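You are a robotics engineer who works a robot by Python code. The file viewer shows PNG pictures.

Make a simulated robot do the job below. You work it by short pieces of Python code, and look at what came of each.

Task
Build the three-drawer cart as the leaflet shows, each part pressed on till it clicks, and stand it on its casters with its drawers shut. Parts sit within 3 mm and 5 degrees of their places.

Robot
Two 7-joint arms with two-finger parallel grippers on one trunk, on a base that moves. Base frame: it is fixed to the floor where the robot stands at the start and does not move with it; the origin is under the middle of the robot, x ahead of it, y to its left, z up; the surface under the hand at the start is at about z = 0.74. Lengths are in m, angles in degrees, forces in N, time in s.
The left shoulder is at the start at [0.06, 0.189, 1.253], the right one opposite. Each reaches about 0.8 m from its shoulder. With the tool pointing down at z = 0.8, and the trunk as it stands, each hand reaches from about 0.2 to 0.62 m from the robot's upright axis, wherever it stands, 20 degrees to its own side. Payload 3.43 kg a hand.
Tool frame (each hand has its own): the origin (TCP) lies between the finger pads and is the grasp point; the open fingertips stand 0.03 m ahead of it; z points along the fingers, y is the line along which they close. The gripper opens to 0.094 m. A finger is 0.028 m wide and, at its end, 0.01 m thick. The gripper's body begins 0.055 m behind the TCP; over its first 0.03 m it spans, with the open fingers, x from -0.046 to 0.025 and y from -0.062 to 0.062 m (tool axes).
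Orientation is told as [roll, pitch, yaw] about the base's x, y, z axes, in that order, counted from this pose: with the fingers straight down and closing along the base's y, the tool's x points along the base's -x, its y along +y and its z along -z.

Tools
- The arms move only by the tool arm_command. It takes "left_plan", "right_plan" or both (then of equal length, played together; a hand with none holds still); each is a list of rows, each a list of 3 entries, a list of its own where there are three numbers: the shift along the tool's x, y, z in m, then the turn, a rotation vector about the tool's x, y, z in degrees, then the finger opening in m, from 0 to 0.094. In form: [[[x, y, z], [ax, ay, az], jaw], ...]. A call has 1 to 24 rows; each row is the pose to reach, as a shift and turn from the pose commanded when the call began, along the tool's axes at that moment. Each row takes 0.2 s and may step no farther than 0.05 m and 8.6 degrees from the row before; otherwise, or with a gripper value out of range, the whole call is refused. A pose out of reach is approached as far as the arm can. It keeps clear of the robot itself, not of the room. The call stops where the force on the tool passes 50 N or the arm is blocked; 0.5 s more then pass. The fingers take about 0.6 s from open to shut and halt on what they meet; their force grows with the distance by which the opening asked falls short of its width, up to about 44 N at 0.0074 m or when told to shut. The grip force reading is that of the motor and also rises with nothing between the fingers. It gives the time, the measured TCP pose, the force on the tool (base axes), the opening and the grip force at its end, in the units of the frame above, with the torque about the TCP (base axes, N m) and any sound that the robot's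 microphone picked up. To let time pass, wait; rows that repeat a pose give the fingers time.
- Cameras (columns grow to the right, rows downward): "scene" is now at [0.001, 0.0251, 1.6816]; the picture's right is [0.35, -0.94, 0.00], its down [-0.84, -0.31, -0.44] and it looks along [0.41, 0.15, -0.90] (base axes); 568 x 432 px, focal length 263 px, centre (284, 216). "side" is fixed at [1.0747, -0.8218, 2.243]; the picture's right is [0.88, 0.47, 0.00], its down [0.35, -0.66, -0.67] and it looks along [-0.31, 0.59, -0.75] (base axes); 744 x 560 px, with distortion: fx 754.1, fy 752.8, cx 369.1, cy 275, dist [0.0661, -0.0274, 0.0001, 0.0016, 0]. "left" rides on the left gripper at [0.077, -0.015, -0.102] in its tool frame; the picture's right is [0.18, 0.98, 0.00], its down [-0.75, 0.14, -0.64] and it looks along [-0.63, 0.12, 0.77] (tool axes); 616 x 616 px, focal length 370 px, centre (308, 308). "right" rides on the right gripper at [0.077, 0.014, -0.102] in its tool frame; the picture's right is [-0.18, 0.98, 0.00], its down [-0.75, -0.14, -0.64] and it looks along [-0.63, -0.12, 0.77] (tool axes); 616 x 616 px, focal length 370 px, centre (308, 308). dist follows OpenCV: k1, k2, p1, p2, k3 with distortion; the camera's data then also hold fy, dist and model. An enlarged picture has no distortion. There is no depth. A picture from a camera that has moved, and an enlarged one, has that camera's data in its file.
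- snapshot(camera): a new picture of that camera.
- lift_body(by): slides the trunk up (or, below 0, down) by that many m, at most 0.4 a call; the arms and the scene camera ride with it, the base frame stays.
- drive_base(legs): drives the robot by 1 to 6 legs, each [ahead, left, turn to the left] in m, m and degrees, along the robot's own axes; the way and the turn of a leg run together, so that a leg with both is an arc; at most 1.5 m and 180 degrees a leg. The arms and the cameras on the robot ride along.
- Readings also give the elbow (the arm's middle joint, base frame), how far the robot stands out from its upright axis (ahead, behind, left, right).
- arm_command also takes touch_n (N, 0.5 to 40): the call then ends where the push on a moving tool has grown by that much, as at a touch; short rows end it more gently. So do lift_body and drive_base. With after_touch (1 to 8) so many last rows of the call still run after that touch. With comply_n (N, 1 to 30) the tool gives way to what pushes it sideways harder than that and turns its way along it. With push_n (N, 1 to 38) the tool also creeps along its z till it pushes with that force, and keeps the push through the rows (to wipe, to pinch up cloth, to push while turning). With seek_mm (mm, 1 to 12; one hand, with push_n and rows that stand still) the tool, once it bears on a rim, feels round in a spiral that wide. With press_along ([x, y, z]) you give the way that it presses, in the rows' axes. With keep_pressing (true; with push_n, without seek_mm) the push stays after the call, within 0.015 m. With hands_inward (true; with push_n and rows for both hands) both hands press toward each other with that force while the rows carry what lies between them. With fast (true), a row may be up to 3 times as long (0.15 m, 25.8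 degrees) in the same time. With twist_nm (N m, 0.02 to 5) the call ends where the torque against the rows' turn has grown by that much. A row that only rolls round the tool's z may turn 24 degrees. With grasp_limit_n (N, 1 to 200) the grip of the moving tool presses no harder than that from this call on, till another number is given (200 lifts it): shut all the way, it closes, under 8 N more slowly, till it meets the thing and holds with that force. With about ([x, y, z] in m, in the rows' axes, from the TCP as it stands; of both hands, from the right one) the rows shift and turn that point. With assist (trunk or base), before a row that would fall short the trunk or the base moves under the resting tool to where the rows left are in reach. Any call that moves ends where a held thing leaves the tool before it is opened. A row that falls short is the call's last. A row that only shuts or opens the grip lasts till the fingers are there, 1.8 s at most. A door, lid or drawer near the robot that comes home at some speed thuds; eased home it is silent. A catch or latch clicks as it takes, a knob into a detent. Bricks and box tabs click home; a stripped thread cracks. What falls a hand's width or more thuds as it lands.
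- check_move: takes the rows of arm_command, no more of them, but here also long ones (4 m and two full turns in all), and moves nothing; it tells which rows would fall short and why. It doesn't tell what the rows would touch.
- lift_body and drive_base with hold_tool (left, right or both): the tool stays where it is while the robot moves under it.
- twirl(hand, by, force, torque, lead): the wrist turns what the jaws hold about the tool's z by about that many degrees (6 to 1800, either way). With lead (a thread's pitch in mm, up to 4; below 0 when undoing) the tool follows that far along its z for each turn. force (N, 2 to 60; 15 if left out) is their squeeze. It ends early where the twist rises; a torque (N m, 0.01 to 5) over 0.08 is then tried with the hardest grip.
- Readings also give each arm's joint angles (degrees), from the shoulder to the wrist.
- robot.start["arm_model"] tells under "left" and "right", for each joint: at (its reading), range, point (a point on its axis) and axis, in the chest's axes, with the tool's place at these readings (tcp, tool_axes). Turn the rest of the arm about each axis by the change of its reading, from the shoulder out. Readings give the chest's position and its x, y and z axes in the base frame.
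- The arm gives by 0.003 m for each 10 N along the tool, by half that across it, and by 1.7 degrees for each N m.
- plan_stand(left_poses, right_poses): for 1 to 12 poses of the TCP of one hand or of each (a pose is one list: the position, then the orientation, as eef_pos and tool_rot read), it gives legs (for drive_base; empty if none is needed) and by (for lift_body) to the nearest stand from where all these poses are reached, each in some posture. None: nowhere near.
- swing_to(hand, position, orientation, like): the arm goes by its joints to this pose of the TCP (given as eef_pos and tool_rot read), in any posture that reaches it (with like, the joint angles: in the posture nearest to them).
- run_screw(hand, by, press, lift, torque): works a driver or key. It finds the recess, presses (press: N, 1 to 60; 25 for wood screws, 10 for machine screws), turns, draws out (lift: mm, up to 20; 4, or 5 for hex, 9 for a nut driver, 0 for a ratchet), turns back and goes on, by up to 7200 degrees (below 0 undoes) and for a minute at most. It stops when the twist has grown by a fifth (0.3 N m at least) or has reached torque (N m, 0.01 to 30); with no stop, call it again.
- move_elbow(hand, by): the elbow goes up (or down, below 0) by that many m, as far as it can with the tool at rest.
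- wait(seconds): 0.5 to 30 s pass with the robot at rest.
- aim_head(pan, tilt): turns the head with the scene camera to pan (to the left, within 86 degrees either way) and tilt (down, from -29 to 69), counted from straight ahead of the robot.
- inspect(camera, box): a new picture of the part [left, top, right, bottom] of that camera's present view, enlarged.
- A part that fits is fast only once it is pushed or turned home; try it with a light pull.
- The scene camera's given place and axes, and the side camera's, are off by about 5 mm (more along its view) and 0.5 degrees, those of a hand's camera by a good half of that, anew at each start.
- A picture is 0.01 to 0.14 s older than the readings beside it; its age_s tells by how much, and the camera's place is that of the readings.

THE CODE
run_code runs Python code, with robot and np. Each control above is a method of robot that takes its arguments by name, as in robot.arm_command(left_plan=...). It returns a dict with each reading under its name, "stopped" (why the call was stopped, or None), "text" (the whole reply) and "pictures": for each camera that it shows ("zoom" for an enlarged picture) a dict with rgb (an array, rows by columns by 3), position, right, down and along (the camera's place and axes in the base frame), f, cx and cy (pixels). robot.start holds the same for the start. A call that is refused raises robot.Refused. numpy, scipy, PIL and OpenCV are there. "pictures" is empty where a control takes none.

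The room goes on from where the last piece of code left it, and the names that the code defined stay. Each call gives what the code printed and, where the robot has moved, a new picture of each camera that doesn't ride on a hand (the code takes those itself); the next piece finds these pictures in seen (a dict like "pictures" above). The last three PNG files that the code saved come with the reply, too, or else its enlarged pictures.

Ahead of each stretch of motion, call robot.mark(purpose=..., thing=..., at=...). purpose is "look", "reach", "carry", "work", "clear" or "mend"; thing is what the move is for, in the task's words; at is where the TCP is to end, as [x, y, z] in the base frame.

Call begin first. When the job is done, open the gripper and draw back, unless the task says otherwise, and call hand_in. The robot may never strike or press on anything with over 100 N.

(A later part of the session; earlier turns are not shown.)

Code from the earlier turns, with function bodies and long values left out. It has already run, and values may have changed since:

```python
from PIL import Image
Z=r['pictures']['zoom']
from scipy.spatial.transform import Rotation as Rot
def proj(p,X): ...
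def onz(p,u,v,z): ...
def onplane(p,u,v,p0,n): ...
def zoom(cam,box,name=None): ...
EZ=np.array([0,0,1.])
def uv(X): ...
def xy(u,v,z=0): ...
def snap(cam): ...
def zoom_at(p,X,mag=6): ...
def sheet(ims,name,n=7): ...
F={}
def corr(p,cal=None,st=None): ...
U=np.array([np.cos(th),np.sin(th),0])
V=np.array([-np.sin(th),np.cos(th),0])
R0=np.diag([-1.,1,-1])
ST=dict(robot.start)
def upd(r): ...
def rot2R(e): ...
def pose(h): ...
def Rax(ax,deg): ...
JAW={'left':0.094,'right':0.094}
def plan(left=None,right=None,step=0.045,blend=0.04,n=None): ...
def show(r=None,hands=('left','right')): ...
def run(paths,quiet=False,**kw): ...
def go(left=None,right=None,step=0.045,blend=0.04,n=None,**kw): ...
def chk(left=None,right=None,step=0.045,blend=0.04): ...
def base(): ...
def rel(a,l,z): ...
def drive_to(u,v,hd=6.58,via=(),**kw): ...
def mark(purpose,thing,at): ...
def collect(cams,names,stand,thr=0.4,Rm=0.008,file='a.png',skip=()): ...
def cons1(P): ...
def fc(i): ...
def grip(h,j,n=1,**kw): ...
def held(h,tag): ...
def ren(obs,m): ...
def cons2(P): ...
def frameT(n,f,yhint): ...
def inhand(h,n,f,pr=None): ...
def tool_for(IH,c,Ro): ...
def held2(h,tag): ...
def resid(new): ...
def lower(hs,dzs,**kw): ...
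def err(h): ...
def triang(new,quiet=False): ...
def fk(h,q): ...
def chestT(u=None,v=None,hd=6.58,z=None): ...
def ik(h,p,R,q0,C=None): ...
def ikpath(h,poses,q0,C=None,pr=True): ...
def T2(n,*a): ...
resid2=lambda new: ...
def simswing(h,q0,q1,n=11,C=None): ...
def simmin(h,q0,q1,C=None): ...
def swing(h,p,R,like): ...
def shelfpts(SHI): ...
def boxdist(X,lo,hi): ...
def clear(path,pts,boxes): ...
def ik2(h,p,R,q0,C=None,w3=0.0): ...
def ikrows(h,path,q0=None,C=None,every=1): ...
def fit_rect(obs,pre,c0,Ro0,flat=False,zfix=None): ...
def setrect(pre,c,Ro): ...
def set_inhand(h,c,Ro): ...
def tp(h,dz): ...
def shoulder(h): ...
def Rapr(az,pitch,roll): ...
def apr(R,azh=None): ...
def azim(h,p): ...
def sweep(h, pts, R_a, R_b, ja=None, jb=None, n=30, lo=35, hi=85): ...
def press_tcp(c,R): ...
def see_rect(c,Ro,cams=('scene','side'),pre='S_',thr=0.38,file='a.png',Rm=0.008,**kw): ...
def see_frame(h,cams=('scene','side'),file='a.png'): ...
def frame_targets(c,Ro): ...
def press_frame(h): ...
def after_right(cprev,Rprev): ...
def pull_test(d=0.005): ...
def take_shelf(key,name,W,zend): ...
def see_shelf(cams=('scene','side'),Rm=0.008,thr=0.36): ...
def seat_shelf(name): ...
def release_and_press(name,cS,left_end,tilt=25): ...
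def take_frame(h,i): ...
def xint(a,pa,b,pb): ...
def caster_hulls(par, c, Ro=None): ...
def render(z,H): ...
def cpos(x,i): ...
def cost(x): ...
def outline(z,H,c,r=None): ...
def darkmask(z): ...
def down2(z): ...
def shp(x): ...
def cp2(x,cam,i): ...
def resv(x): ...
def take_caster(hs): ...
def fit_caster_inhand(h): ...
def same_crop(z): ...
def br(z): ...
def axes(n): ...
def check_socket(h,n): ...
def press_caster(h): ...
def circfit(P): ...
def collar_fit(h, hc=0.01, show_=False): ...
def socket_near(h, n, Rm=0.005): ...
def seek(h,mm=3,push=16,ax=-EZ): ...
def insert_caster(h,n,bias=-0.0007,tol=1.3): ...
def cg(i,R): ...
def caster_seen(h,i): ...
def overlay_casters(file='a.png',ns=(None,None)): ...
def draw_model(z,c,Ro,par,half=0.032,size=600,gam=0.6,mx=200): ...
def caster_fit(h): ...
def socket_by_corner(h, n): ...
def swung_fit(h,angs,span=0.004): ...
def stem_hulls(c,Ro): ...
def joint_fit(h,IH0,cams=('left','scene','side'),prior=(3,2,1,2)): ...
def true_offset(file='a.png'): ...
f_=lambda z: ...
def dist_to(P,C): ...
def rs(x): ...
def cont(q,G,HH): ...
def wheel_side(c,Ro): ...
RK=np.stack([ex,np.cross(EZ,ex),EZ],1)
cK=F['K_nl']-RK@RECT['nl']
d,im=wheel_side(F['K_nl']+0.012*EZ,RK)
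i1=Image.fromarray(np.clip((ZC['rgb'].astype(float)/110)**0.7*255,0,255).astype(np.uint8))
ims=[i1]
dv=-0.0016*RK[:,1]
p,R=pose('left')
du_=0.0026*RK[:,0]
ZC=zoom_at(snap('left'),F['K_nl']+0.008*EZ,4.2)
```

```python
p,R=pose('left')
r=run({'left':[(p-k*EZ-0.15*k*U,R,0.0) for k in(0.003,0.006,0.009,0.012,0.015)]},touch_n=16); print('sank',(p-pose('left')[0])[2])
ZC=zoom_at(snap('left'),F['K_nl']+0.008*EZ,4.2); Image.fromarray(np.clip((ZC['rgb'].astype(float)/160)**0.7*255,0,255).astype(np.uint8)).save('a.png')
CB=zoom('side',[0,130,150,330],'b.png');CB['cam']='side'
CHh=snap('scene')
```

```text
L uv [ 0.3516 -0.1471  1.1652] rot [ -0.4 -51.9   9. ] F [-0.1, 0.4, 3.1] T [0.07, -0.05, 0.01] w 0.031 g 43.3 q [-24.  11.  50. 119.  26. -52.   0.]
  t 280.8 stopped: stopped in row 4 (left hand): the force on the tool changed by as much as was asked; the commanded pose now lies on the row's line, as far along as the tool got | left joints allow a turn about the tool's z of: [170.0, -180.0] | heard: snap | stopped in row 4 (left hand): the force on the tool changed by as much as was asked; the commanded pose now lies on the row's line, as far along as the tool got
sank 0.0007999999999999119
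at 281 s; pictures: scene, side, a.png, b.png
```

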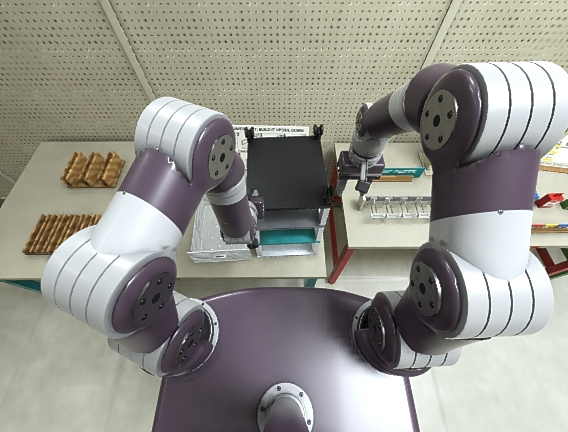

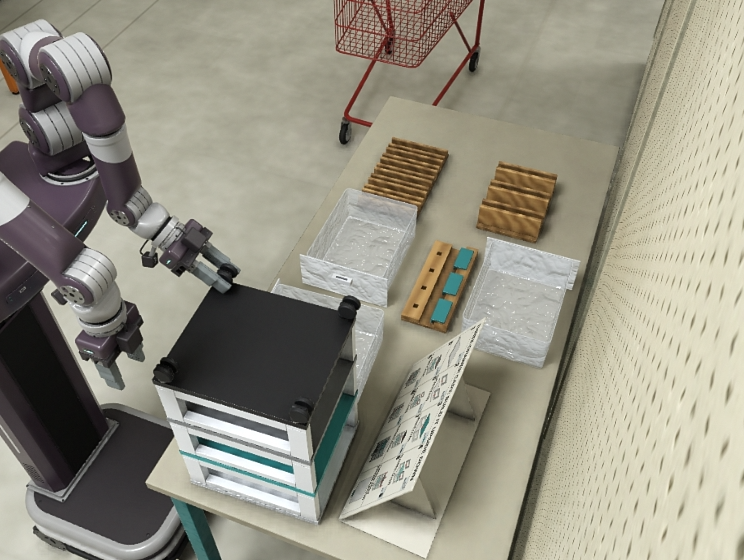

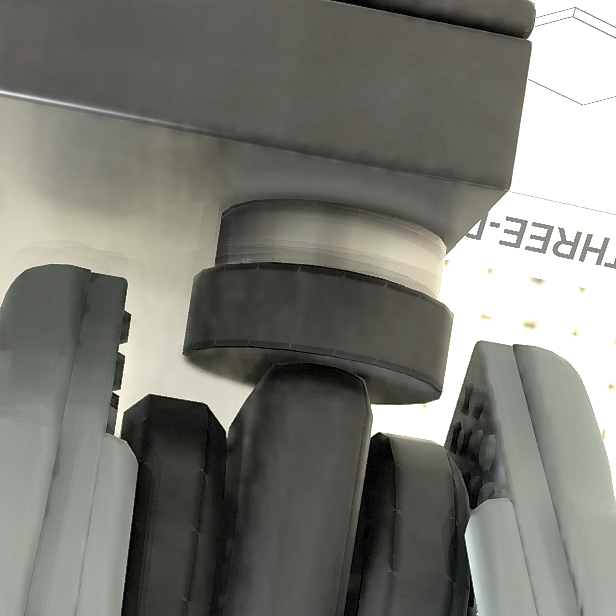

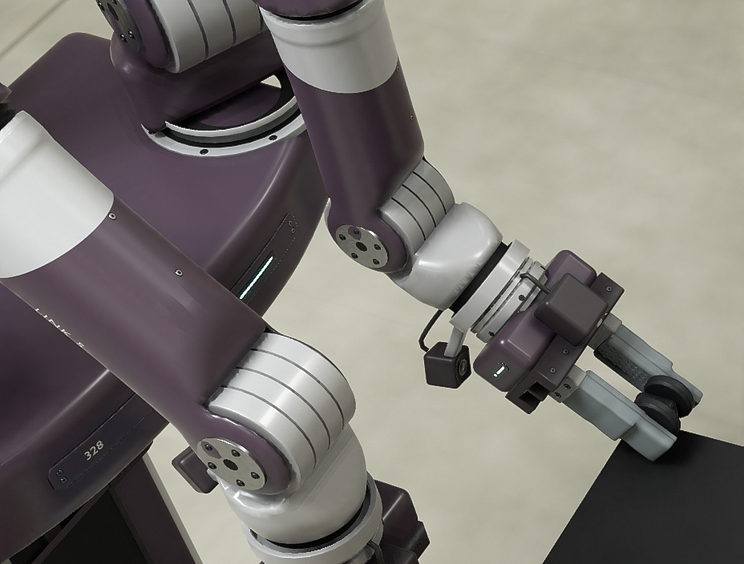

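```python
b,hd=base(); Rb=Rax(EZ,hd); X=onplane(corr(CB),257,279,b,Rb[:,1]); print('chest LED rel',Rb.T@(X-b))
print('chest edge by head',[np.round(Rb.T@(onz(corr(CHh),284,287,z)-b),3) for z in(1.22,1.25)])
Zl=dict(Z,cam='side'); 
print('leaflet bottom',uv(onz(corr(Zl),178,537,0.742)),uv(onz(corr(Zl),367,142,0.742)))
bl=onz(corr(Zl),178,537,0.742); print('leaflet top',uv(onplane(corr(Zl),364,461,bl,V)))
ex,ey=RK[:,0],RK[:,1]; ZG=0.998
def side_R(h,ex,ey,cam=-1):
    z=-ey if h=='left' else ey; x=cam*ex; return np.stack([x,np.cross(z,x),z],1)
cG=np.r_[cK[:2],ZG]
for zc in(1.12,):
    C=chestT(uv(b)[0],uv(b)[1],hd,zc)
    for h,sg in(('left',1),('right',-1)):
        for cam in(-1,1):
            Rs=side_R(h,ex,ey,cam); q0=[15*sg*(1 if h=='left' else -1),50,30,60,-80*sg*(1 if h=='left' else -1),-100,0]
            best=min((ik(h,cG+sg*0.115*ey,Rs,[15,50,30,60,s5,-100,s7],C)[::-1] for s5 in(-80,80) for s7 in(-120,0,120)),key=lambda k:k[0]+abs(k[1][6])*1e-3)
            print(h,cam,np.round(best[1]),round(best[0],1))
            for sgn in(1,-1):
                Q=ikpath(h,[(cG+sg*0.115*ey+0.1*EZ,Rax(ey,sgn*a)@Rs) for a in(0,45,90,135,180)],best[1],C,pr=False); print('   roll',sgn,np.round(Q[2]),np.round(Q[-1]))
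```

```text
chest LED rel [0.2331 0.     1.3095]
chest edge by head [array([0.158, 0.   , 1.22 ]), array([0.15, 0.  , 1.25])]
leaflet bottom [ 0.6706 -0.3482  0.742 ] [0.6855 0.0683 0.742 ]
leaflet top [ 0.8181 -0.3482  0.9883]
left -1 [ 15.  58.  27.  55. -99. -98. 129.] 0.0
   roll 1 [ 15.  60. -12. 122. -90. -95. 172.] [  14.   74.   25.  147.  -93. -115.  172.]
   roll -1 [ 15.  43.  29.  59. -98. -99.  48.] [ 15.  43.  30.  58. -98. -99. -42.]
left 1 [ 15.  55.  36.  46. -99. -98. -48.] 0.0
   roll 1 [ 15.  45.  25.  62. -98. -99.  47.] [ 15.  45.  25.  63. -98. -99. 137.]
   roll -1 [  15.   43.   30.   58.  -98.  -99. -132.] [  14.  110.  -26.    2.  -89. -108. -172.]
right -1 [  15.   67.   20.   46. -102. -103.  136.] 0.0
   roll 1 [ 16.  61. -12. 118. -94. -96. 172.] [  12.   74.   23.  147.  -93. -115.  172.]
   roll -1 [  15.   50.   30.   43. -100. -105.   56.] [  15.   50.   30.   43. -100. -105.  -34.]
right 1 [  15.   63.   35.   30. -101. -104.  -39.] 0.0
   roll 1 [  15.   52.   25.   48. -100. -104.   54.] [  15.   52.   24.   49. -100. -104.  144.]
   roll -1 [  15.   50.   30.   43. -100. -105. -124.] [  14.  110.  -26.    2.  -88. -111. -172.]
at 281 s; pictures: none, as the robot has not moved
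```

```python
def apr_path(keys,n=14):
    out=[]
    for a,b in zip(keys[:-1],keys[1:]):
        for t in np.linspace(0,1,n+1)[1:]:
            f=lambda i:np.array(a[i])*(1-t)+np.array(b[i])*t
            out.append((f(0),Rapr(*f(1)),float(f(2))))
    return out
def grip_pts(j):
    return np.array([[x,s*y,z] for x in(-.014,.014) for s in(-1,1) for y,z in((j/2,.03),(j/2+.011,.03),(j/2+.018,-.02))]+[[x,y,z] for x in(-.046,.025) for y in(-.062,0,.062) for z in(-.055,-.115)]+[[0.086+a,b,-0.114] for a in(-.022,.022) for b in(-.036,.036)])
def cart_clear(path,c,Ro,lo,hi):
    return [round(boxdist((p+grip_pts(j)@R.T-c)@Ro,lo,hi),3) for p,R,j in path]
DZ=0.233; yk=np.degrees(np.arctan2(ex[1],ex[0]))
preL=cG+0.205*ey+DZ*EZ; preR=cG-0.205*ey+DZ*EZ
pl,Rl=pose('left');pr,Rr_=pose('right'); aL=apr(Rl)
kL=[(pl,aL,0.048),(pl-0.035*Rl[:,2]+0.03*EZ,aL,0.048),(xy(0.41,-0.05,1.255),(aL[0]-35,72,42),0.07),(preL,(yk-90,90,90),0.094)]
p2=xy(0.43,-0.50,1.27); az0=azim('right',pr); a0=apr(Rr_,az0)
kR=[(pr,a0,0.048),(p2,(azim('right',p2),58,a0[2]-25),0.06),(xy(0.47,-0.485,1.25),(yk+42,76,-60),0.08),(preR,(yk+90,90,-90),0.094)]
WL=apr_path(kL);WR=apr_path(kR)
print(np.degrees(Rot.from_matrix(WL[-1][1].T@side_R('left',ex,ey,1)).magnitude()),np.degrees(Rot.from_matrix(WR[-1][1].T@side_R('right',ex,ey,1)).magnitude()))
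Pn=plan(WL,WR,blend=0.02,step=0.047); print(len(Pn['left']))
ikrows('left',Pn['left'],every=2);ikrows('right',Pn['right'],every=2)
for h in Pn: print(cart_clear(Pn[h],np.r_[cK[:2],0],RK,[-.153,-.13,0.74],[.153,.13,1.184]))
chk(WL,WR,blend=0.02,step=0.047);
```

```text
1.8907653540011803e-14 1.8907653540011803e-14
27
0 [-24.   9.  49. 122.  26. -52.   0.] 0.0
2 [-24.  -0.  45. 131.  25. -49.  -4.] 0.0
4 [-12.  -1.  47. 130.   7. -53. -10.] 0.0
6 [ -1.   0.  47. 128. -12. -56. -16.] 0.0
8 [ 10.   3.  47. 124. -30. -59. -22.] 0.0
10 [ 18.   7.  46. 118. -47. -62. -26.] 0.0
12 [ 25.  12.  44. 111. -61. -65. -29.] 0.0
14 [ 27.  18.  43. 103. -72. -69. -33.] 0.0
16 [ 28.  25.  41.  95. -81. -74. -36.] 0.0
18 [ 29.  32.  39.  86. -90. -79. -39.] 0.0
20 [ 28.  40.  36.  76. -96. -85. -42.] 0.0
22 [  27.   50.   31.   65. -102.  -93.  -45.] 0.0
24 [  26.   61.   25.   53. -105. -101.  -46.] 0.0
26 [  25.   67.   21.   46. -106. -106.  -47.] 0.0
0 [ -2.   6.  32. 100.  -0.  39.   1.] 0.0
2 [  1.  -0.  36. 105.   0.  22.  -6.] 0.0
4 [  4.  -6.  42. 107.   4.   4. -16.] 0.0
6 [  6.  -7.  48. 109.  -1. -17. -18.] 0.0
8 [  9.  -6.  53. 107.  -7. -33. -21.] 0.0
10 [ 15.  -2.  53. 105. -29. -41. -20.] 0.0
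12 [ 20.   4.  52. 101. -47. -49. -22.] 0.0
14 [ 24.  11.  51.  94. -62. -57. -25.] 0.0
16 [ 27.  19.  49.  86. -75. -65. -29.] 0.0
18 [ 28.  28.  46.  75. -86. -73. -32.] 0.0
20 [ 28.  39.  41.  64. -95. -83. -35.] 0.0
22 [  27.   52.   34.   51. -102.  -93.  -37.] 0.0
24 [  25.   69.   23.   36. -105. -106.  -37.] 0.0
26 [  23.   80.   14.   27. -104. -112.  -34.] 0.0
[np.float64(0.0), np.float64(0.0), np.float64(0.005), np.float64(0.007), np.float64(0.008), np.float64(0.01), np.float64(0.012), np.float64(0.014), np.float64(0.017), np.float64(0.024), np.float64(0.033), np.float64(0.043), np.float64(0.051), np.float64(0.051), np.float64(0.048), np.float64(0.046), np.float64(0.045), np.float64(0.044), np.float64(0.043), np.float64(0.044), np.float64(0.044), np.float64(0.045), np.float64(0.045), np.float64(0.046), np.float64(0.045), np.float64(0.045), np.float64(0.045)]
[np.float64(0.024), np.float64(0.028), np.float64(0.036), np.float64(0.044), np.float64(0.054), np.float64(0.065), np.float64(0.076), np.float64(0.087), np.float64(0.09), np.float64(0.087), np.float64(0.084), np.float64(0.079), np.float64(0.074), np.float64(0.07), np.float64(0.067), np.float64(0.064), np.float64(0.062), np.float64(0.06), np.float64(0.058), np.float64(0.056), np.float64(0.055), np.float64(0.053), np.float64(0.052), np.float64(0.05), np.float64(0.048), np.float64(0.046), np.float64(0.045)]
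27 rows: right hand would fall short: row 24 (row 24: joint 5 at its end (1 is at the shoulder); short by 0.001 m and 210.0 degrees; another posture of the arm reaches the last pose; with assist the robot looks for a place from which the rows are in reach)
at 281 s; pictures: scene, side
```

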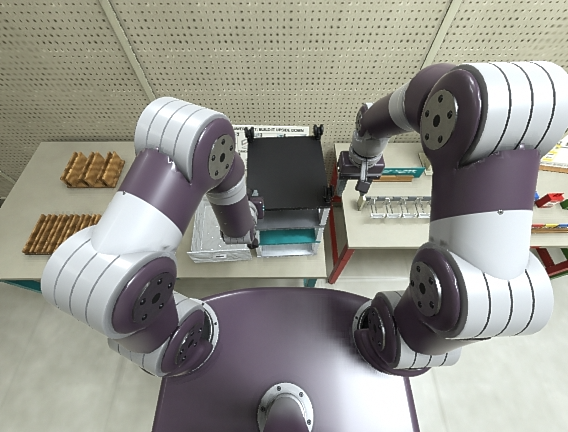

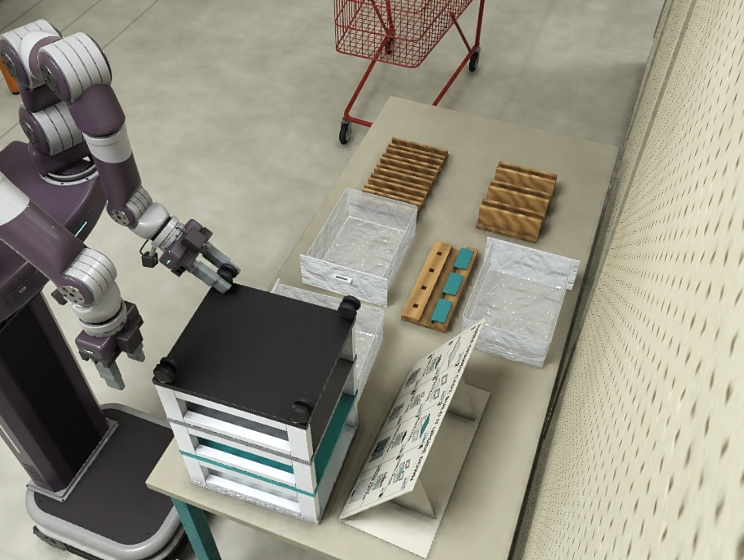

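```python
def rows(ref,path):
    p0,Rr=ref; out=[]; prev=np.zeros(3)
    for p,R,j in path:
        rv=np.degrees(Rot.from_matrix(Rr.T@R).as_rotvec()); n=np.linalg.norm(rv)
        if n>90:
            alt=rv*(n-360)/n
            if np.linalg.norm(alt-prev)<np.linalg.norm(rv-prev): rv=alt
        prev=rv; out.append([[float(x) for x in Rr.T@(p-p0)],[float(x) for x in rv],float(np.clip(j,0,0.094))])
    return out
preL=cG+0.195*ey+DZ*EZ; preR=cG-0.192*ey+DZ*EZ
kL=[(pl,aL,0.048),(pl-0.035*Rl[:,2]+0.045*EZ,aL,0.048),(xy(0.41,-0.055,1.26),(aL[0]-35,72,42),0.07),(preL,(yk-88,90,90),0.094)]
kR=[(pr,a0,0.048),(p2,(azim('right',p2),58,a0[2]-25),0.06),(xy(0.47,-0.48,1.25),(yk+42,76,-60),0.08),(preR,(yk+86,90,-90),0.094)]
WL=apr_path(kL);WR=apr_path(kR)
Pn=plan(WL,WR,blend=0.02,step=0.047)
for h in Pn: print(min(cart_clear(Pn[h],np.r_[cK[:2],0],RK,[-.153,-.13,0.74],[.153,.13,1.184])[4:]))
rc=chk(WL,WR,blend=0.02,step=0.047); assert 'every row' in rc['text']
mark('clear','caster',preL)
grip('left',0.048)
mark('reach','cart',cG+0.115*ey)
r=go(WL,WR,blend=0.02,step=0.047)
```

```text
0.021
0.031
27 rows: every row is in reach
L uv [ 0.3532 -0.1481  1.1649] rot [ -0.3 -50.9   8.7] F [0.9, -0.7, 0.2] T [0.03, 0.01, -0.03] w 0.0482 g 0.0 q [-24.  11.  49. 119.  26. -51.   0.]
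  t 281.3 stopped: None | left joints allow a turn about the tool's z of: [170.0, -180.0]
L uv [ 0.3876 -0.101   1.2211] rot [  86.4  -46.3 -119.2] F [1.0, 1.7, 4.2] T [-0.09, 0.05, -0.02] w 0.0848 g 0.1 q [ 20.  19.  61.  99. -59. -87. -44.]
R uv [ 0.4327 -0.4632  1.2309] rot [-66.8 -48.9 108.6] F [0.2, 1.2, -0.1] T [-0.04, 0.01, 0.04] w 0.09 g 0.0 q [ 24.  12.  58.  96. -58. -67. -26.]
  t 286.7 stopped: stopped in row 10 (left hand): the force on the tool passed its limit at 54 N (the readings are from after the stop); the commanded pose is now the measured one | left joints allow a turn about the tool's z of: [140.0, -220.0] | right joints allow a turn about the tool's z of: [200.0, -160.0] | stops so far: 1, the hardest at 54 N | stopped in row 10 (left hand): the force on the tool passed its limit at 54 N (the readings are from after the stop); the commanded pose is now the measured one
at 287 s; hardest force stop 54 N; pictures: scene, side
```

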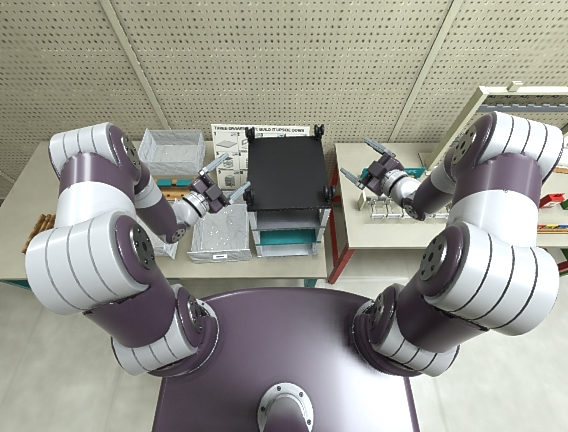

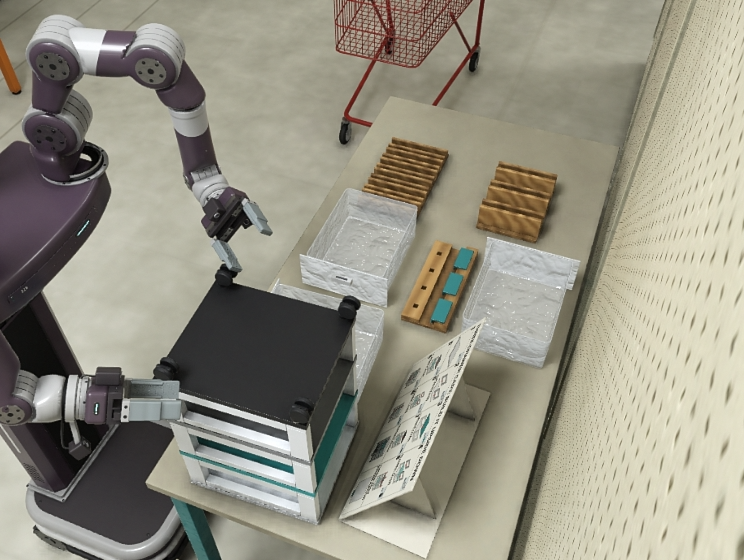

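```python
import inspect as _ins
print(ST.keys() if hasattr(ST,'keys') else ST)
print(JAW)
Ps=snap('side'); Pc=snap('scene'); Pl=snap('left'); Pr=snap('right')
from PIL import Image
Image.fromarray(Ps['rgb']).resize((1488,1120),Image.LANCZOS).save('a_side.png')
Image.fromarray(Pc['rgb']).resize((1136,864),Image.LANCZOS).save('a_scene.png')
Image.fromarray(np.hstack([Pl['rgb'],Pr['rgb']])).save('a_hands.png')
```

```text
dict_keys(['stopped', 'text', 'clock', 'left_eef_pos', 'left_tool_rot', 'left_force', 'left_ft_torque', 'left_width', 'left_grasp_force', 'left_joint angles', 'left_elbow', 'right_eef_pos', 'right_tool_rot', 'right_force', 'right_ft_torque', 'right_width', 'right_grasp_force', 'right_joint angles', 'right_elbow', 'trunk travel left (down, up)', 'robot x, y, heading', 'stands out', 'chest position', 'chest axes', 'head pan, tilt', 'pictures', 'arm_model', "left joints allow a turn about the tool's z of", "right joints allow a turn about the tool's z of", 'left_mean force', 'right_mean force', 'heard', 'stopped in row 6 (right hand)', 'stopped in row 5 (left hand)', 'stopped in row 6 (left hand)', 'stopped in row 7 (right hand)', 'stopped in row 7 (left hand)', 'stopped in row 3 (left hand)', 'stopped in row 4 (right hand)', 'the right tool went since the first touch', 'stopped in row 3 (right hand)', 'the left tool went since the first touch', 'stopped in row 4 (left hand)', 'right hand out of reach, approached as far as the arm can', 'stops so far', 'stopped in row 10 (left hand)'])
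{'left': 0.094, 'right': 0.094}
at 287 s; pictures: a_side.png, a_scene.png, a_hands.png
```

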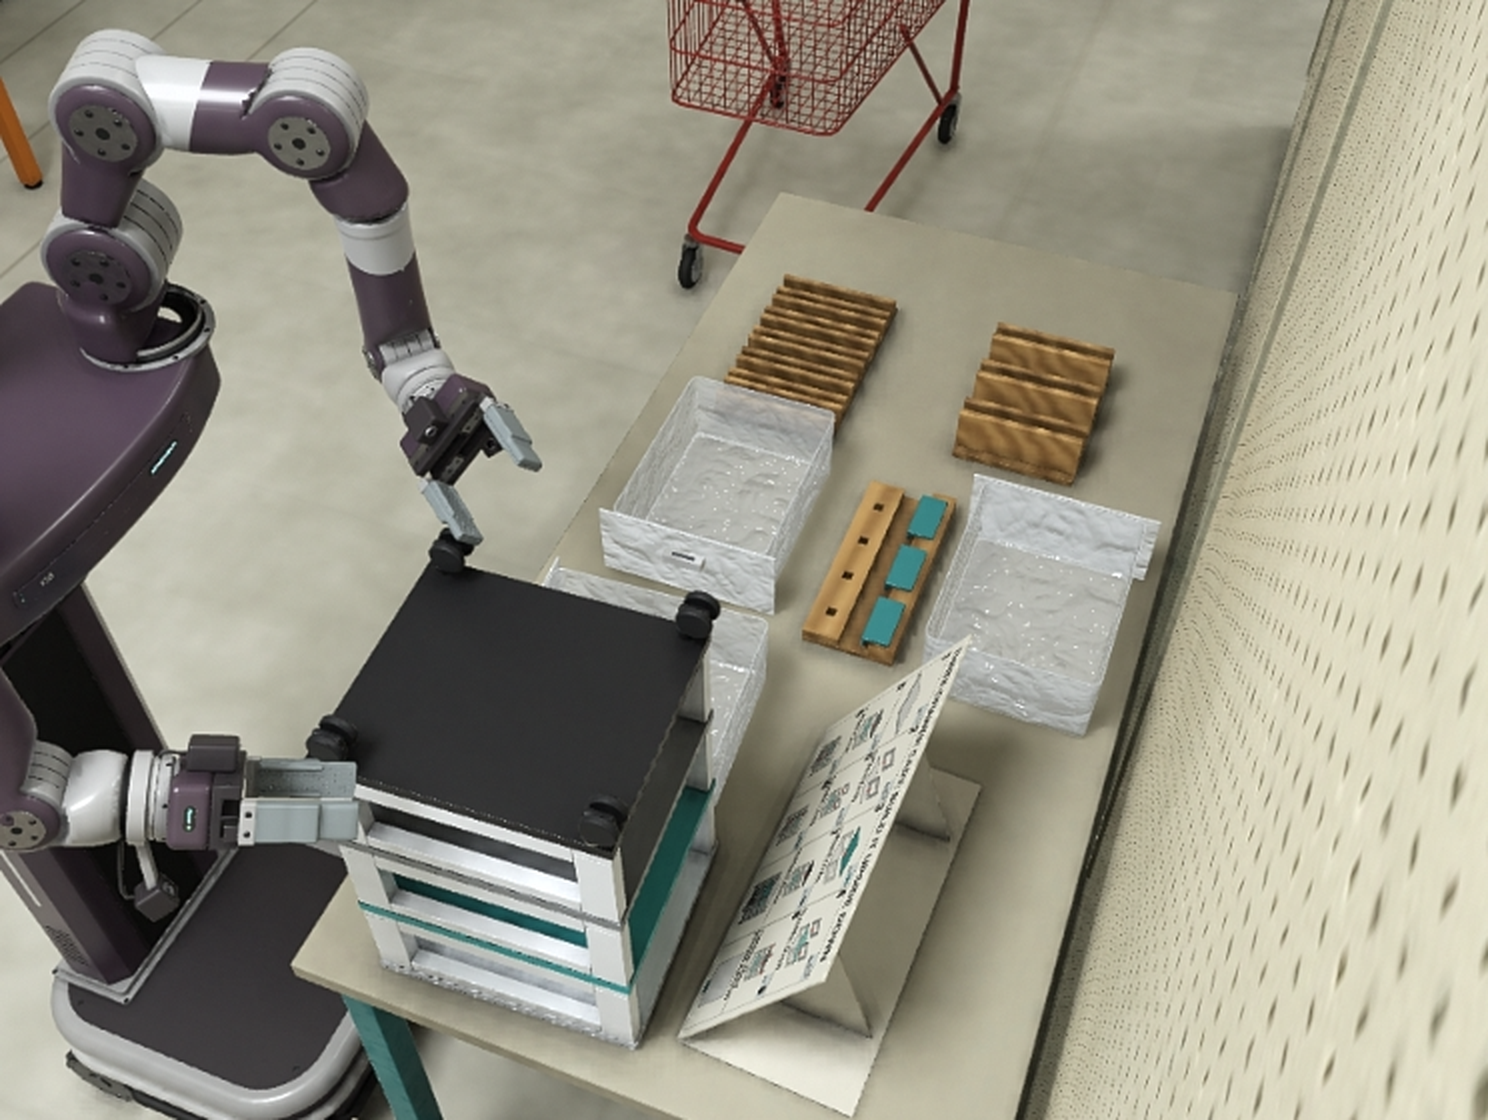

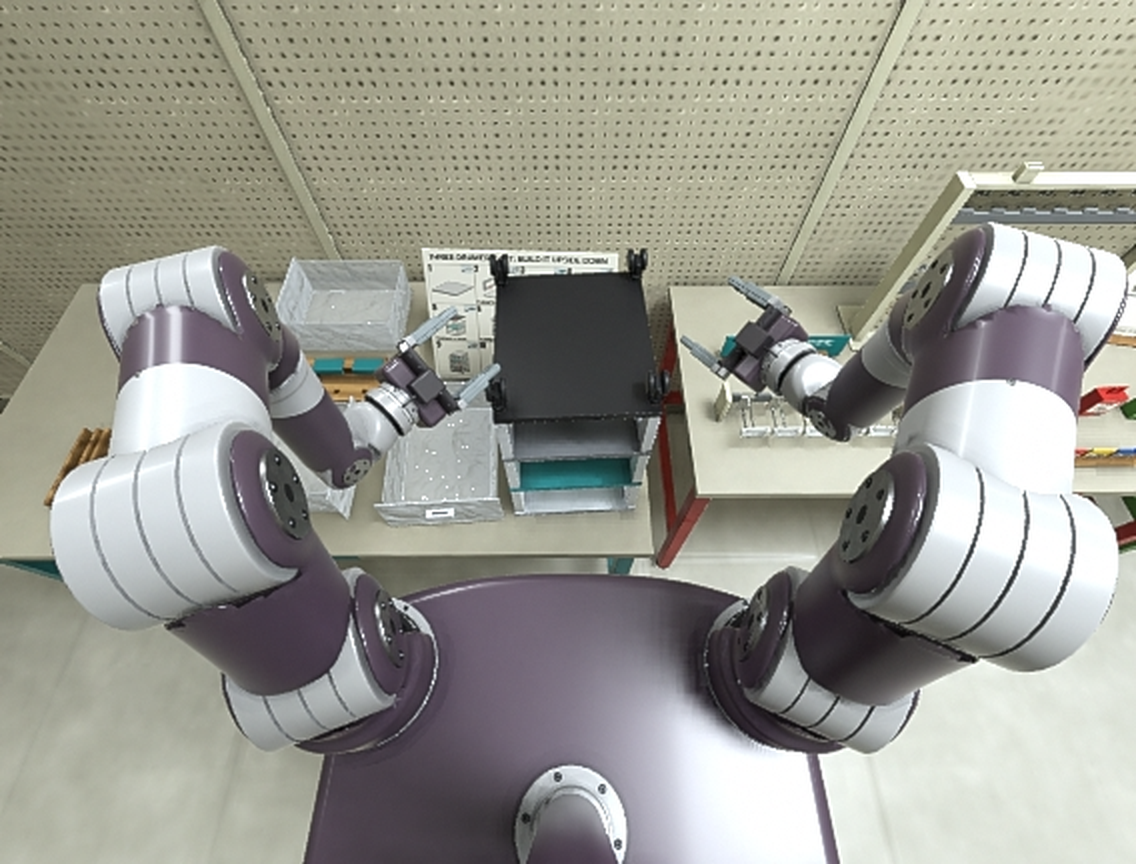

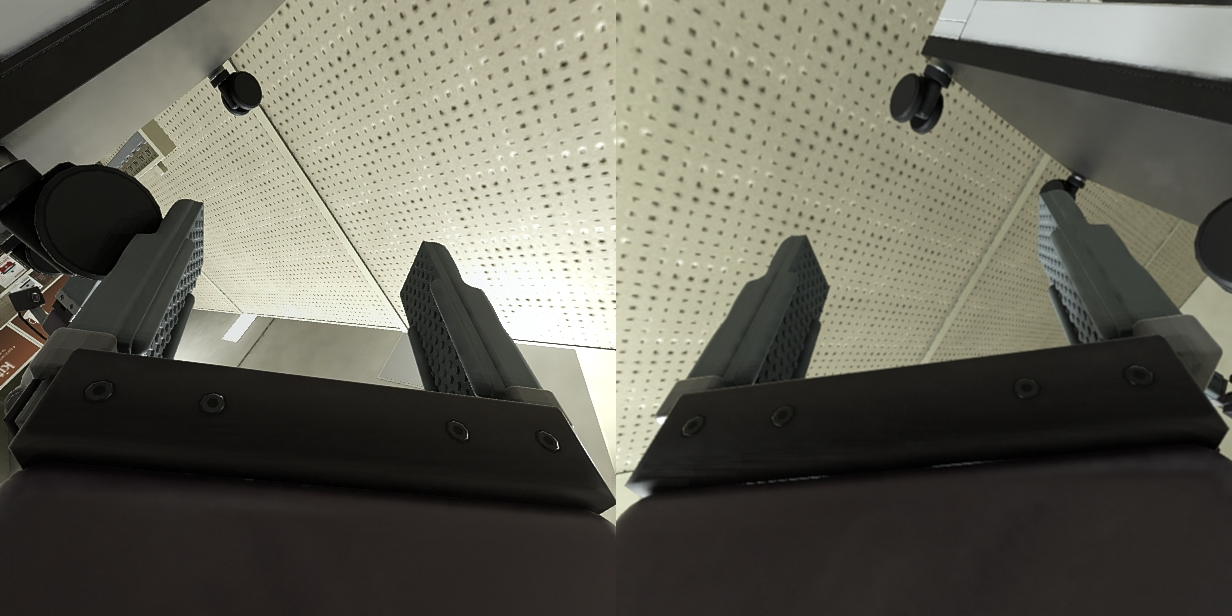

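```python
def R2rot(R):
    return np.degrees(Rot.from_matrix(R@R0.T).as_euler('xyz'))
print('preL',preL,'preR',preR)
print(type(p2), type(kL), type(kR), aL, az0)
for nm in ['P','PP','paths','pl','pth']:
    if nm in globals(): print(nm,type(globals()[nm]))
for k,v in list(globals().items()):
    if isinstance(v,dict) and set(v.keys())<= {'left','right'} and len(v)>0 and isinstance(next(iter(v.values())),list):
        print('dict',k,{h:len(v[h]) for h in v})
for w in kL: print('L',np.round(uv(w[0]),3),np.round(R2rot(w[1]),1),np.round(w[1][:,2],2))
for w in kR: print('R',np.round(uv(w[0]),3),np.round(R2rot(w[1]),1),np.round(w[1][:,2],2))
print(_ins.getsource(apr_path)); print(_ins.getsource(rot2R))
for h in('left','right'): print(h,np.round(pose(h)[1],2))
```

```text
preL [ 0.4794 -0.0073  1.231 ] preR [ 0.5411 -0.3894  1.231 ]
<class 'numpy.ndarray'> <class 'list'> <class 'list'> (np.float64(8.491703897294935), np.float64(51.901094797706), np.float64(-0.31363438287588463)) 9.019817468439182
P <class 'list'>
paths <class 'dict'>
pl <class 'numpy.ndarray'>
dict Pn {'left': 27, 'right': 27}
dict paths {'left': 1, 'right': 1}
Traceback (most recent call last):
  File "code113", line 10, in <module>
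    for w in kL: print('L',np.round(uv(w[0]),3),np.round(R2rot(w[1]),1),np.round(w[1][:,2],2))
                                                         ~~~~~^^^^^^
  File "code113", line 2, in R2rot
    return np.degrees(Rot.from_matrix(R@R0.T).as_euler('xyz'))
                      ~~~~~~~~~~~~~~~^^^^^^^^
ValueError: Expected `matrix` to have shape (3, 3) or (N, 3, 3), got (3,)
at 287 s; pictures: none, as the robot has not moved
```

```python
for h in('left','right'):
    print(h)
    for i,w in enumerate(Pn[h]): print(i,np.round(uv(w[0]),3),np.round(R2rot(w[1]),1),'z',np.round(w[1][:,2],2),'x',np.round(w[1][:,0],2),round(w[2],3))
    print('now',uv(pose(h)[0]),np.round(R2rot(pose(h)[1]),1),'z',np.round(pose(h)[1][:,2],2),'x',np.round(pose(h)[1][:,0],2))
print(kL,kR)
print(np.round(cart_clear(Pn['left'],cG,Rs if False else np.stack([ex,ey,EZ],1),[-.16,-.14,-.26],[.16,.14,.19]),3))
```

```text
left
0 [ 0.347 -0.147  1.176] [ -0.4 -51.9   9. ] z [ 0.78  0.12 -0.62] x [-0.61 -0.1  -0.79] 0.048
1 [ 0.334 -0.148  1.208] [ -0.4 -51.9   9. ] z [ 0.78  0.12 -0.62] x [-0.61 -0.1  -0.79] 0.048
2 [ 0.327 -0.145  1.231] [  1.2 -52.5   5.9] z [ 0.79  0.1  -0.61] x [-0.61 -0.06 -0.79] 0.049
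3 [ 0.334 -0.137  1.235] [  6.3 -54.   -3.3] z [ 0.81  0.06 -0.58] x [-0.59  0.03 -0.81] 0.051
4 [ 0.342 -0.129  1.238] [ 12.1 -55.1 -13.3] z [ 0.83  0.02 -0.56] x [-0.56  0.13 -0.82] 0.052
5 [ 0.349 -0.121  1.24 ] [ 18.4 -55.9 -23.7] z [ 0.85 -0.03 -0.53] x [-0.51  0.23 -0.83] 0.054
6 [ 0.357 -0.112  1.243] [ 25.1 -56.1 -34.4] z [ 0.86 -0.07 -0.51] x [-0.46  0.32 -0.83] 0.056
7 [ 0.365 -0.104  1.245] [ 31.9 -55.8 -45.1] z [ 0.87 -0.12 -0.48] x [-0.4   0.4  -0.83] 0.058
8 [ 0.373 -0.095  1.248] [ 38.6 -54.9 -55.6] z [ 0.88 -0.18 -0.45] x [-0.32  0.47 -0.82] 0.06
9 [ 0.381 -0.087  1.25 ] [ 45.  -53.6 -65.8] z [ 0.88 -0.23 -0.42] x [-0.24  0.54 -0.8 ] 0.063
10 [ 0.389 -0.078  1.253] [ 51.  -51.7 -75.5] z [ 0.88 -0.28 -0.39] x [-0.16  0.6  -0.78] 0.065
11 [ 0.397 -0.069  1.256] [ 56.5 -49.4 -84.5] z [ 0.87 -0.34 -0.36] x [-0.06  0.65 -0.76] 0.067
12 [ 0.405 -0.06   1.258] [ 61.4 -46.7 -92.9] z [ 0.86 -0.39 -0.33] x [ 0.03  0.68 -0.73] 0.069
13 [ 0.412 -0.055  1.259] [  65.5  -43.8 -100.6] z [ 0.84 -0.45 -0.3 ] x [ 0.13  0.71 -0.69] 0.071
14 [ 0.417 -0.056  1.257] [  68.6  -40.8 -107.8] z [ 0.81 -0.51 -0.28] x [ 0.23  0.72 -0.65] 0.073
15 [ 0.422 -0.056  1.255] [  71.4  -37.6 -114.7] z [ 0.78 -0.57 -0.25] x [ 0.33  0.72 -0.61] 0.074
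16 [ 0.427 -0.057  1.252] [  74.   -34.2 -121.1] z [ 0.74 -0.63 -0.23] x [ 0.43  0.71 -0.56] 0.076
17 [ 0.432 -0.057  1.25 ] [  76.3  -30.8 -127.3] z [ 0.7  -0.69 -0.2 ] x [ 0.52  0.68 -0.51] 0.078
18 [ 0.438 -0.058  1.248] [  78.4  -27.2 -133.3] z [ 0.65 -0.74 -0.18] x [ 0.61  0.65 -0.46] 0.08
19 [ 0.443 -0.059  1.245] [  80.3  -23.5 -139. ] z [ 0.6  -0.79 -0.15] x [ 0.69  0.6  -0.4 ] 0.082
20 [ 0.448 -0.059  1.243] [  82.1  -19.7 -144.5] z [ 0.54 -0.83 -0.13] x [ 0.77  0.55 -0.34] 0.084
21 [ 0.454 -0.06   1.241] [  83.8  -15.8 -149.8] z [ 0.47 -0.87 -0.1 ] x [ 0.83  0.48 -0.27] 0.086
22 [ 0.459 -0.06   1.238] [  85.5  -11.9 -154.9] z [ 0.41 -0.91 -0.08] x [ 0.89  0.42 -0.21] 0.088
23 [ 0.465 -0.061  1.236] [  87.1   -7.9 -159.8] z [ 0.34 -0.94 -0.05] x [ 0.93  0.34 -0.14] 0.09
24 [ 0.47  -0.062  1.233] [  88.6   -3.8 -164.6] z [ 0.26 -0.96 -0.02] x [ 0.96  0.26 -0.07] 0.092
25 [ 0.474 -0.062  1.232] [  89.7   -1.  -167.8] z [ 0.21 -0.98 -0.01] x [ 0.98  0.21 -0.02] 0.094
26 [ 0.475 -0.062  1.231] [  90.    -0.  -168.8] z [ 0.19 -0.98 -0.  ] x [ 0.98  0.19 -0.  ] 0.094
now [ 0.3876 -0.101   1.2211] [  86.4  -46.3 -119.2] z [ 0.85 -0.53 -0.04] x [ 0.34  0.6  -0.72]
right
0 [ 0.346 -0.43   1.238] [-0.  -2.3  7.4] z [ 0.04  0.   -1.  ] x [-0.99 -0.13 -0.04] 0.048
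1 [ 0.356 -0.439  1.242] [-0.3 -9.4  9.3] z [ 0.16  0.02 -0.99] x [-0.97 -0.16 -0.16] 0.05
2 [ 0.368 -0.448  1.247] [ -1.6 -16.8  11.4] z [ 0.29  0.03 -0.96] x [-0.94 -0.19 -0.29] 0.051
3 [ 0.379 -0.458  1.251] [ -3.8 -24.1  13.9] z [ 0.41  0.03 -0.91] x [-0.89 -0.22 -0.41] 0.053
4 [ 0.39  -0.467  1.255] [ -7.1 -31.1  17.1] z [ 0.53  0.03 -0.85] x [-0.82 -0.25 -0.52] 0.055
5 [ 0.402 -0.476  1.259] [-11.7 -37.7  21. ] z [ 0.63  0.03 -0.77] x [-0.74 -0.28 -0.61] 0.056
6 [ 0.413 -0.486  1.264] [-18.  -43.8  26.2] z [ 0.73  0.01 -0.69] x [-0.65 -0.32 -0.69] 0.058
7 [ 0.424 -0.495  1.268] [-26.3 -49.   33. ] z [ 0.81 -0.   -0.59] x [-0.55 -0.36 -0.75] 0.059
8 [ 0.432 -0.499  1.269] [-34.3 -51.2  42.6] z [ 0.86  0.02 -0.52] x [-0.46 -0.42 -0.78] 0.061
9 [ 0.436 -0.497  1.267] [-39.8 -50.3  53.7] z [ 0.87  0.1  -0.49] x [-0.38 -0.52 -0.77] 0.063
10 [ 0.44  -0.495  1.265] [-45.  -48.9  64.6] z [ 0.87  0.18 -0.46] x [-0.28 -0.59 -0.75] 0.065
11 [ 0.444 -0.493  1.263] [-50.  -47.2  75.1] z [ 0.86  0.26 -0.44] x [-0.17 -0.66 -0.73] 0.067
12 [ 0.447 -0.491  1.261] [-54.6 -45.1  85.2] z [ 0.85  0.34 -0.41] x [-0.06 -0.7  -0.71] 0.069
13 [ 0.452 -0.489  1.259] [-58.9 -42.8  94.9] z [ 0.82  0.42 -0.38] x [ 0.06 -0.73 -0.68] 0.071
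14 [ 0.456 -0.487  1.257] [-62.8 -40.1 104.1] z [ 0.79  0.5  -0.35] x [ 0.19 -0.74 -0.64] 0.073
15 [ 0.46  -0.485  1.255] [-66.4 -37.2 113. ] z [ 0.75  0.58 -0.32] x [ 0.31 -0.73 -0.6 ] 0.075
16 [ 0.464 -0.483  1.253] [-69.7 -34.  121.5] z [ 0.7   0.66 -0.29] x [ 0.43 -0.71 -0.56] 0.077
17 [ 0.468 -0.481  1.251] [-72.7 -30.6 129.6] z [ 0.64  0.73 -0.26] x [ 0.55 -0.66 -0.51] 0.079
18 [ 0.472 -0.478  1.249] [-75.4 -27.1 137.5] z [ 0.57  0.79 -0.22] x [ 0.66 -0.6  -0.46] 0.081
19 [ 0.475 -0.474  1.246] [-77.8 -23.5 145. ] z [ 0.49  0.85 -0.19] x [ 0.75 -0.53 -0.4 ] 0.083
20 [ 0.478 -0.47   1.244] [-80.1 -19.8 152.3] z [ 0.41  0.9  -0.16] x [ 0.83 -0.44 -0.34] 0.085
21 [ 0.481 -0.466  1.241] [-82.2 -16.  159.4] z [ 0.31  0.94 -0.13] x [ 0.9  -0.34 -0.27] 0.086
22 [ 0.484 -0.461  1.239] [-84.3 -12.  166.3] z [ 0.22  0.97 -0.1 ] x [ 0.95 -0.23 -0.21] 0.088
23 [ 0.487 -0.457  1.236] [-86.3  -8.  173. ] z [ 0.11  0.99 -0.06] x [ 0.98 -0.12 -0.14] 0.09
24 [ 0.49  -0.453  1.233] [-88.2  -3.8 179.5] z [ 0.01  1.   -0.03] x [ 1.   -0.01 -0.07] 0.092
25 [ 0.492 -0.45   1.232] [ -89.6   -1.  -176.2] z [-0.07  1.   -0.01] x [ 1.    0.07 -0.02] 0.094
26 [ 0.493 -0.449  1.231] [ -90.    -0.  -174.8] z [-0.09  1.   -0.  ] x [ 1.    0.09 -0.  ] 0.094
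now [ 0.4327 -0.4632  1.2309] [-66.8 -48.9 108.6] z [ 0.78  0.57 -0.26] x [ 0.21 -0.62 -0.75]
[(array([ 0.3661, -0.1058,  1.1652]), (np.float64(8.491703897294935), np.float64(51.901094797706), np.float64(-0.31363438287588463)), 0.048), (array([ 0.3389, -0.1099,  1.2318]), (np.float64(8.491703897294935), np.float64(51.901094797706), np.float64(-0.31363438287588463)), 0.048), (array([ 0.4136, -0.0077,  1.26  ]), (np.float64(-26.508296102705067), 72, 42), 0.07), (array([ 0.4794, -0.0073,  1.231 ]), (np.float64(-78.81889650926063), 90, 90), 0.094)] [(array([ 0.3891, -0.3853,  1.237 ]), (np.float64(9.019817468439182), np.float64(0.10000000000019954), np.float64(2.2198208460365305)), 0.048), (array([ 0.4845, -0.4474,  1.27  ]), (np.float64(-0.8509836700645608), 58, np.float64(-22.78017915396347)), 0.06), (array([ 0.5219, -0.423 ,  1.25  ]), (np.float64(51.181103490739375), 76, -60), 0.08), (array([ 0.5411, -0.3894,  1.231 ]), (np.float64(95.18110349073937), 90, -90), 0.094)]
[0.    0.    0.013 0.016 0.017 0.018 0.019 0.019 0.02  0.021 0.024 0.03  0.038 0.042 0.04  0.037 0.033 0.03  0.028 0.026 0.026 0.026 0.026 0.026 0.025 0.025
 0.025]
at 287 s; pictures: none, as the robot has not moved
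```

```python
print(ST['right hand out of reach, approached as far as the arm can'])
for k in (21,22,23):
  for h in('left','right'):
    p,R=pose(h); pa,Ra,_=Pn[h][13]; pb,Rb_,_=Pn[h][k]
    dR=Ra.T@Rb_; dp=Ra.T@(pb-pa)
    RX=R@dR.T; pX=p-RX@dp
    d=[np.degrees(np.linalg.norm(Rot.from_matrix(w[1].T@RX).as_rotvec())) for w in Pn[h]]
    j=int(np.argmin(d)); print(k,h,np.round(uv(pX),3),np.round(R2rot(RX),1),'nearest row',j,round(d[j],1),np.round(uv(Pn[h][j][0]),3))
```

```text
row 7 (row 7: joint 2 at its end (1 is at the shoulder); short by 0.016 m and 8.0 degrees)
21 left [ 0.357 -0.107  1.255] [ 21.4 -58.5 -33.4] nearest row 6 3.8 [ 0.357 -0.112  1.243]
21 right [ 0.404 -0.473  1.26 ] [-12.6 -37.7  21.8] nearest row 5 0.7 [ 0.402 -0.476  1.259]
22 left [ 0.357 -0.109  1.262] [ 14.1 -54.7 -24.2] nearest row 5 4.9 [ 0.349 -0.121  1.24 ]
22 right [ 0.403 -0.473  1.267] [-10.2 -31.8  15.8] nearest row 4 4.0 [ 0.39  -0.467  1.255]
23 left [ 0.359 -0.11   1.27 ] [  8.5 -50.1 -17. ] nearest row 5 8.4 [ 0.349 -0.121  1.24 ]
23 right [ 0.403 -0.474  1.274] [ -8.9 -25.5  10.9] nearest row 3 7.2 [ 0.379 -0.458  1.251]
at 287 s; pictures: none, as the robot has not moved
```

```python
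def run(paths,quiet=False,**kw):
    n=len(next(iter(paths.values()))); ref={h:pose(h) for h in paths}; k=int(np.ceil(n/24)); m=int(np.ceil(n/k))
    for i in range(0,n,m):
        a={h+'_plan':rows(ref[h],paths[h][i:i+m]) for h in paths}
        r=upd(robot.arm_command(**a,**kw))
        bad=r['stopped'] or 'out of reach' in r['text']
        for h in paths:
            w=paths[h][i:i+m][-1]; p,R=pose(h)
            if bad: JAW[h]=w[2] if abs(w[2]-paths[h][i][2])<1e-6 else ST[h+'_width']
            else: JAW[h]=w[2]
            ref[h]=w[:2]
            if not kw and (np.linalg.norm(p-w[0])>0.012 or np.degrees(np.linalg.norm(Rot.from_matrix(R.T@w[1]).as_rotvec()))>4): bad=True; print('OFF PLAN',h)
        if bad: r['bad']=True; break
    if not quiet or r.get('bad'): show(r,list(paths))
    return r
JAW['left']=0.085; JAW['right']=0.09
print(cK,uv(cK),RK,ex,ey,yk,cG,uv(cG),ZG)
```

```text
[ 0.5105 -0.1998  1.1327] [ 0.4842 -0.257   1.1327] [[ 0.9872 -0.1596  0.    ]
 [ 0.1596  0.9872  0.    ]
 [ 0.      0.      1.    ]] [0.9872 0.1596 0.    ] [-0.1596  0.9872  0.    ] 9.181103490739375 [ 0.5105 -0.1998  0.998 ] [ 0.4842 -0.257   0.998 ] 0.998
at 287 s; pictures: none, as the robot has not moved
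```

```python
from PIL import ImageDraw
def overlay(z,segs,col=(255,0,0),img=None):
    im=img or br(z); d=ImageDraw.Draw(im); zc=corr(z)
    for a,b in segs:
        A,B=proj(zc,[a,b]); d.line([tuple(A),tuple(B)],fill=col,width=1)
    return im
def rect(c,ex,ey,a,b):
    P=[c+ex*a/2+ey*b/2,c-ex*a/2+ey*b/2,c-ex*a/2-ey*b/2,c+ex*a/2-ey*b/2]; return [(P[i],P[(i+1)%4]) for i in range(4)]
segs=rect(cK,ex,ey,0.289,0.25)+rect(np.r_[cK[:2],0.74],ex,ey,0.289,0.25)
z=zoom('side',[130,240,130+270,240+203]); z['cam']='side'
a=overlay(z,segs)
z2=zoom_at(Ps,cK-0.125*ex+0.11*ey+0.03*EZ,6); b=overlay(z2,segs)
print(a.size,b.size)
a.resize((a.width*2,a.height*2),Image.LANCZOS).save('a1.png'); b.save('a2.png')
```

```text
(744, 564) (744, 564)
at 287 s; pictures: a1.png, a2.png
```

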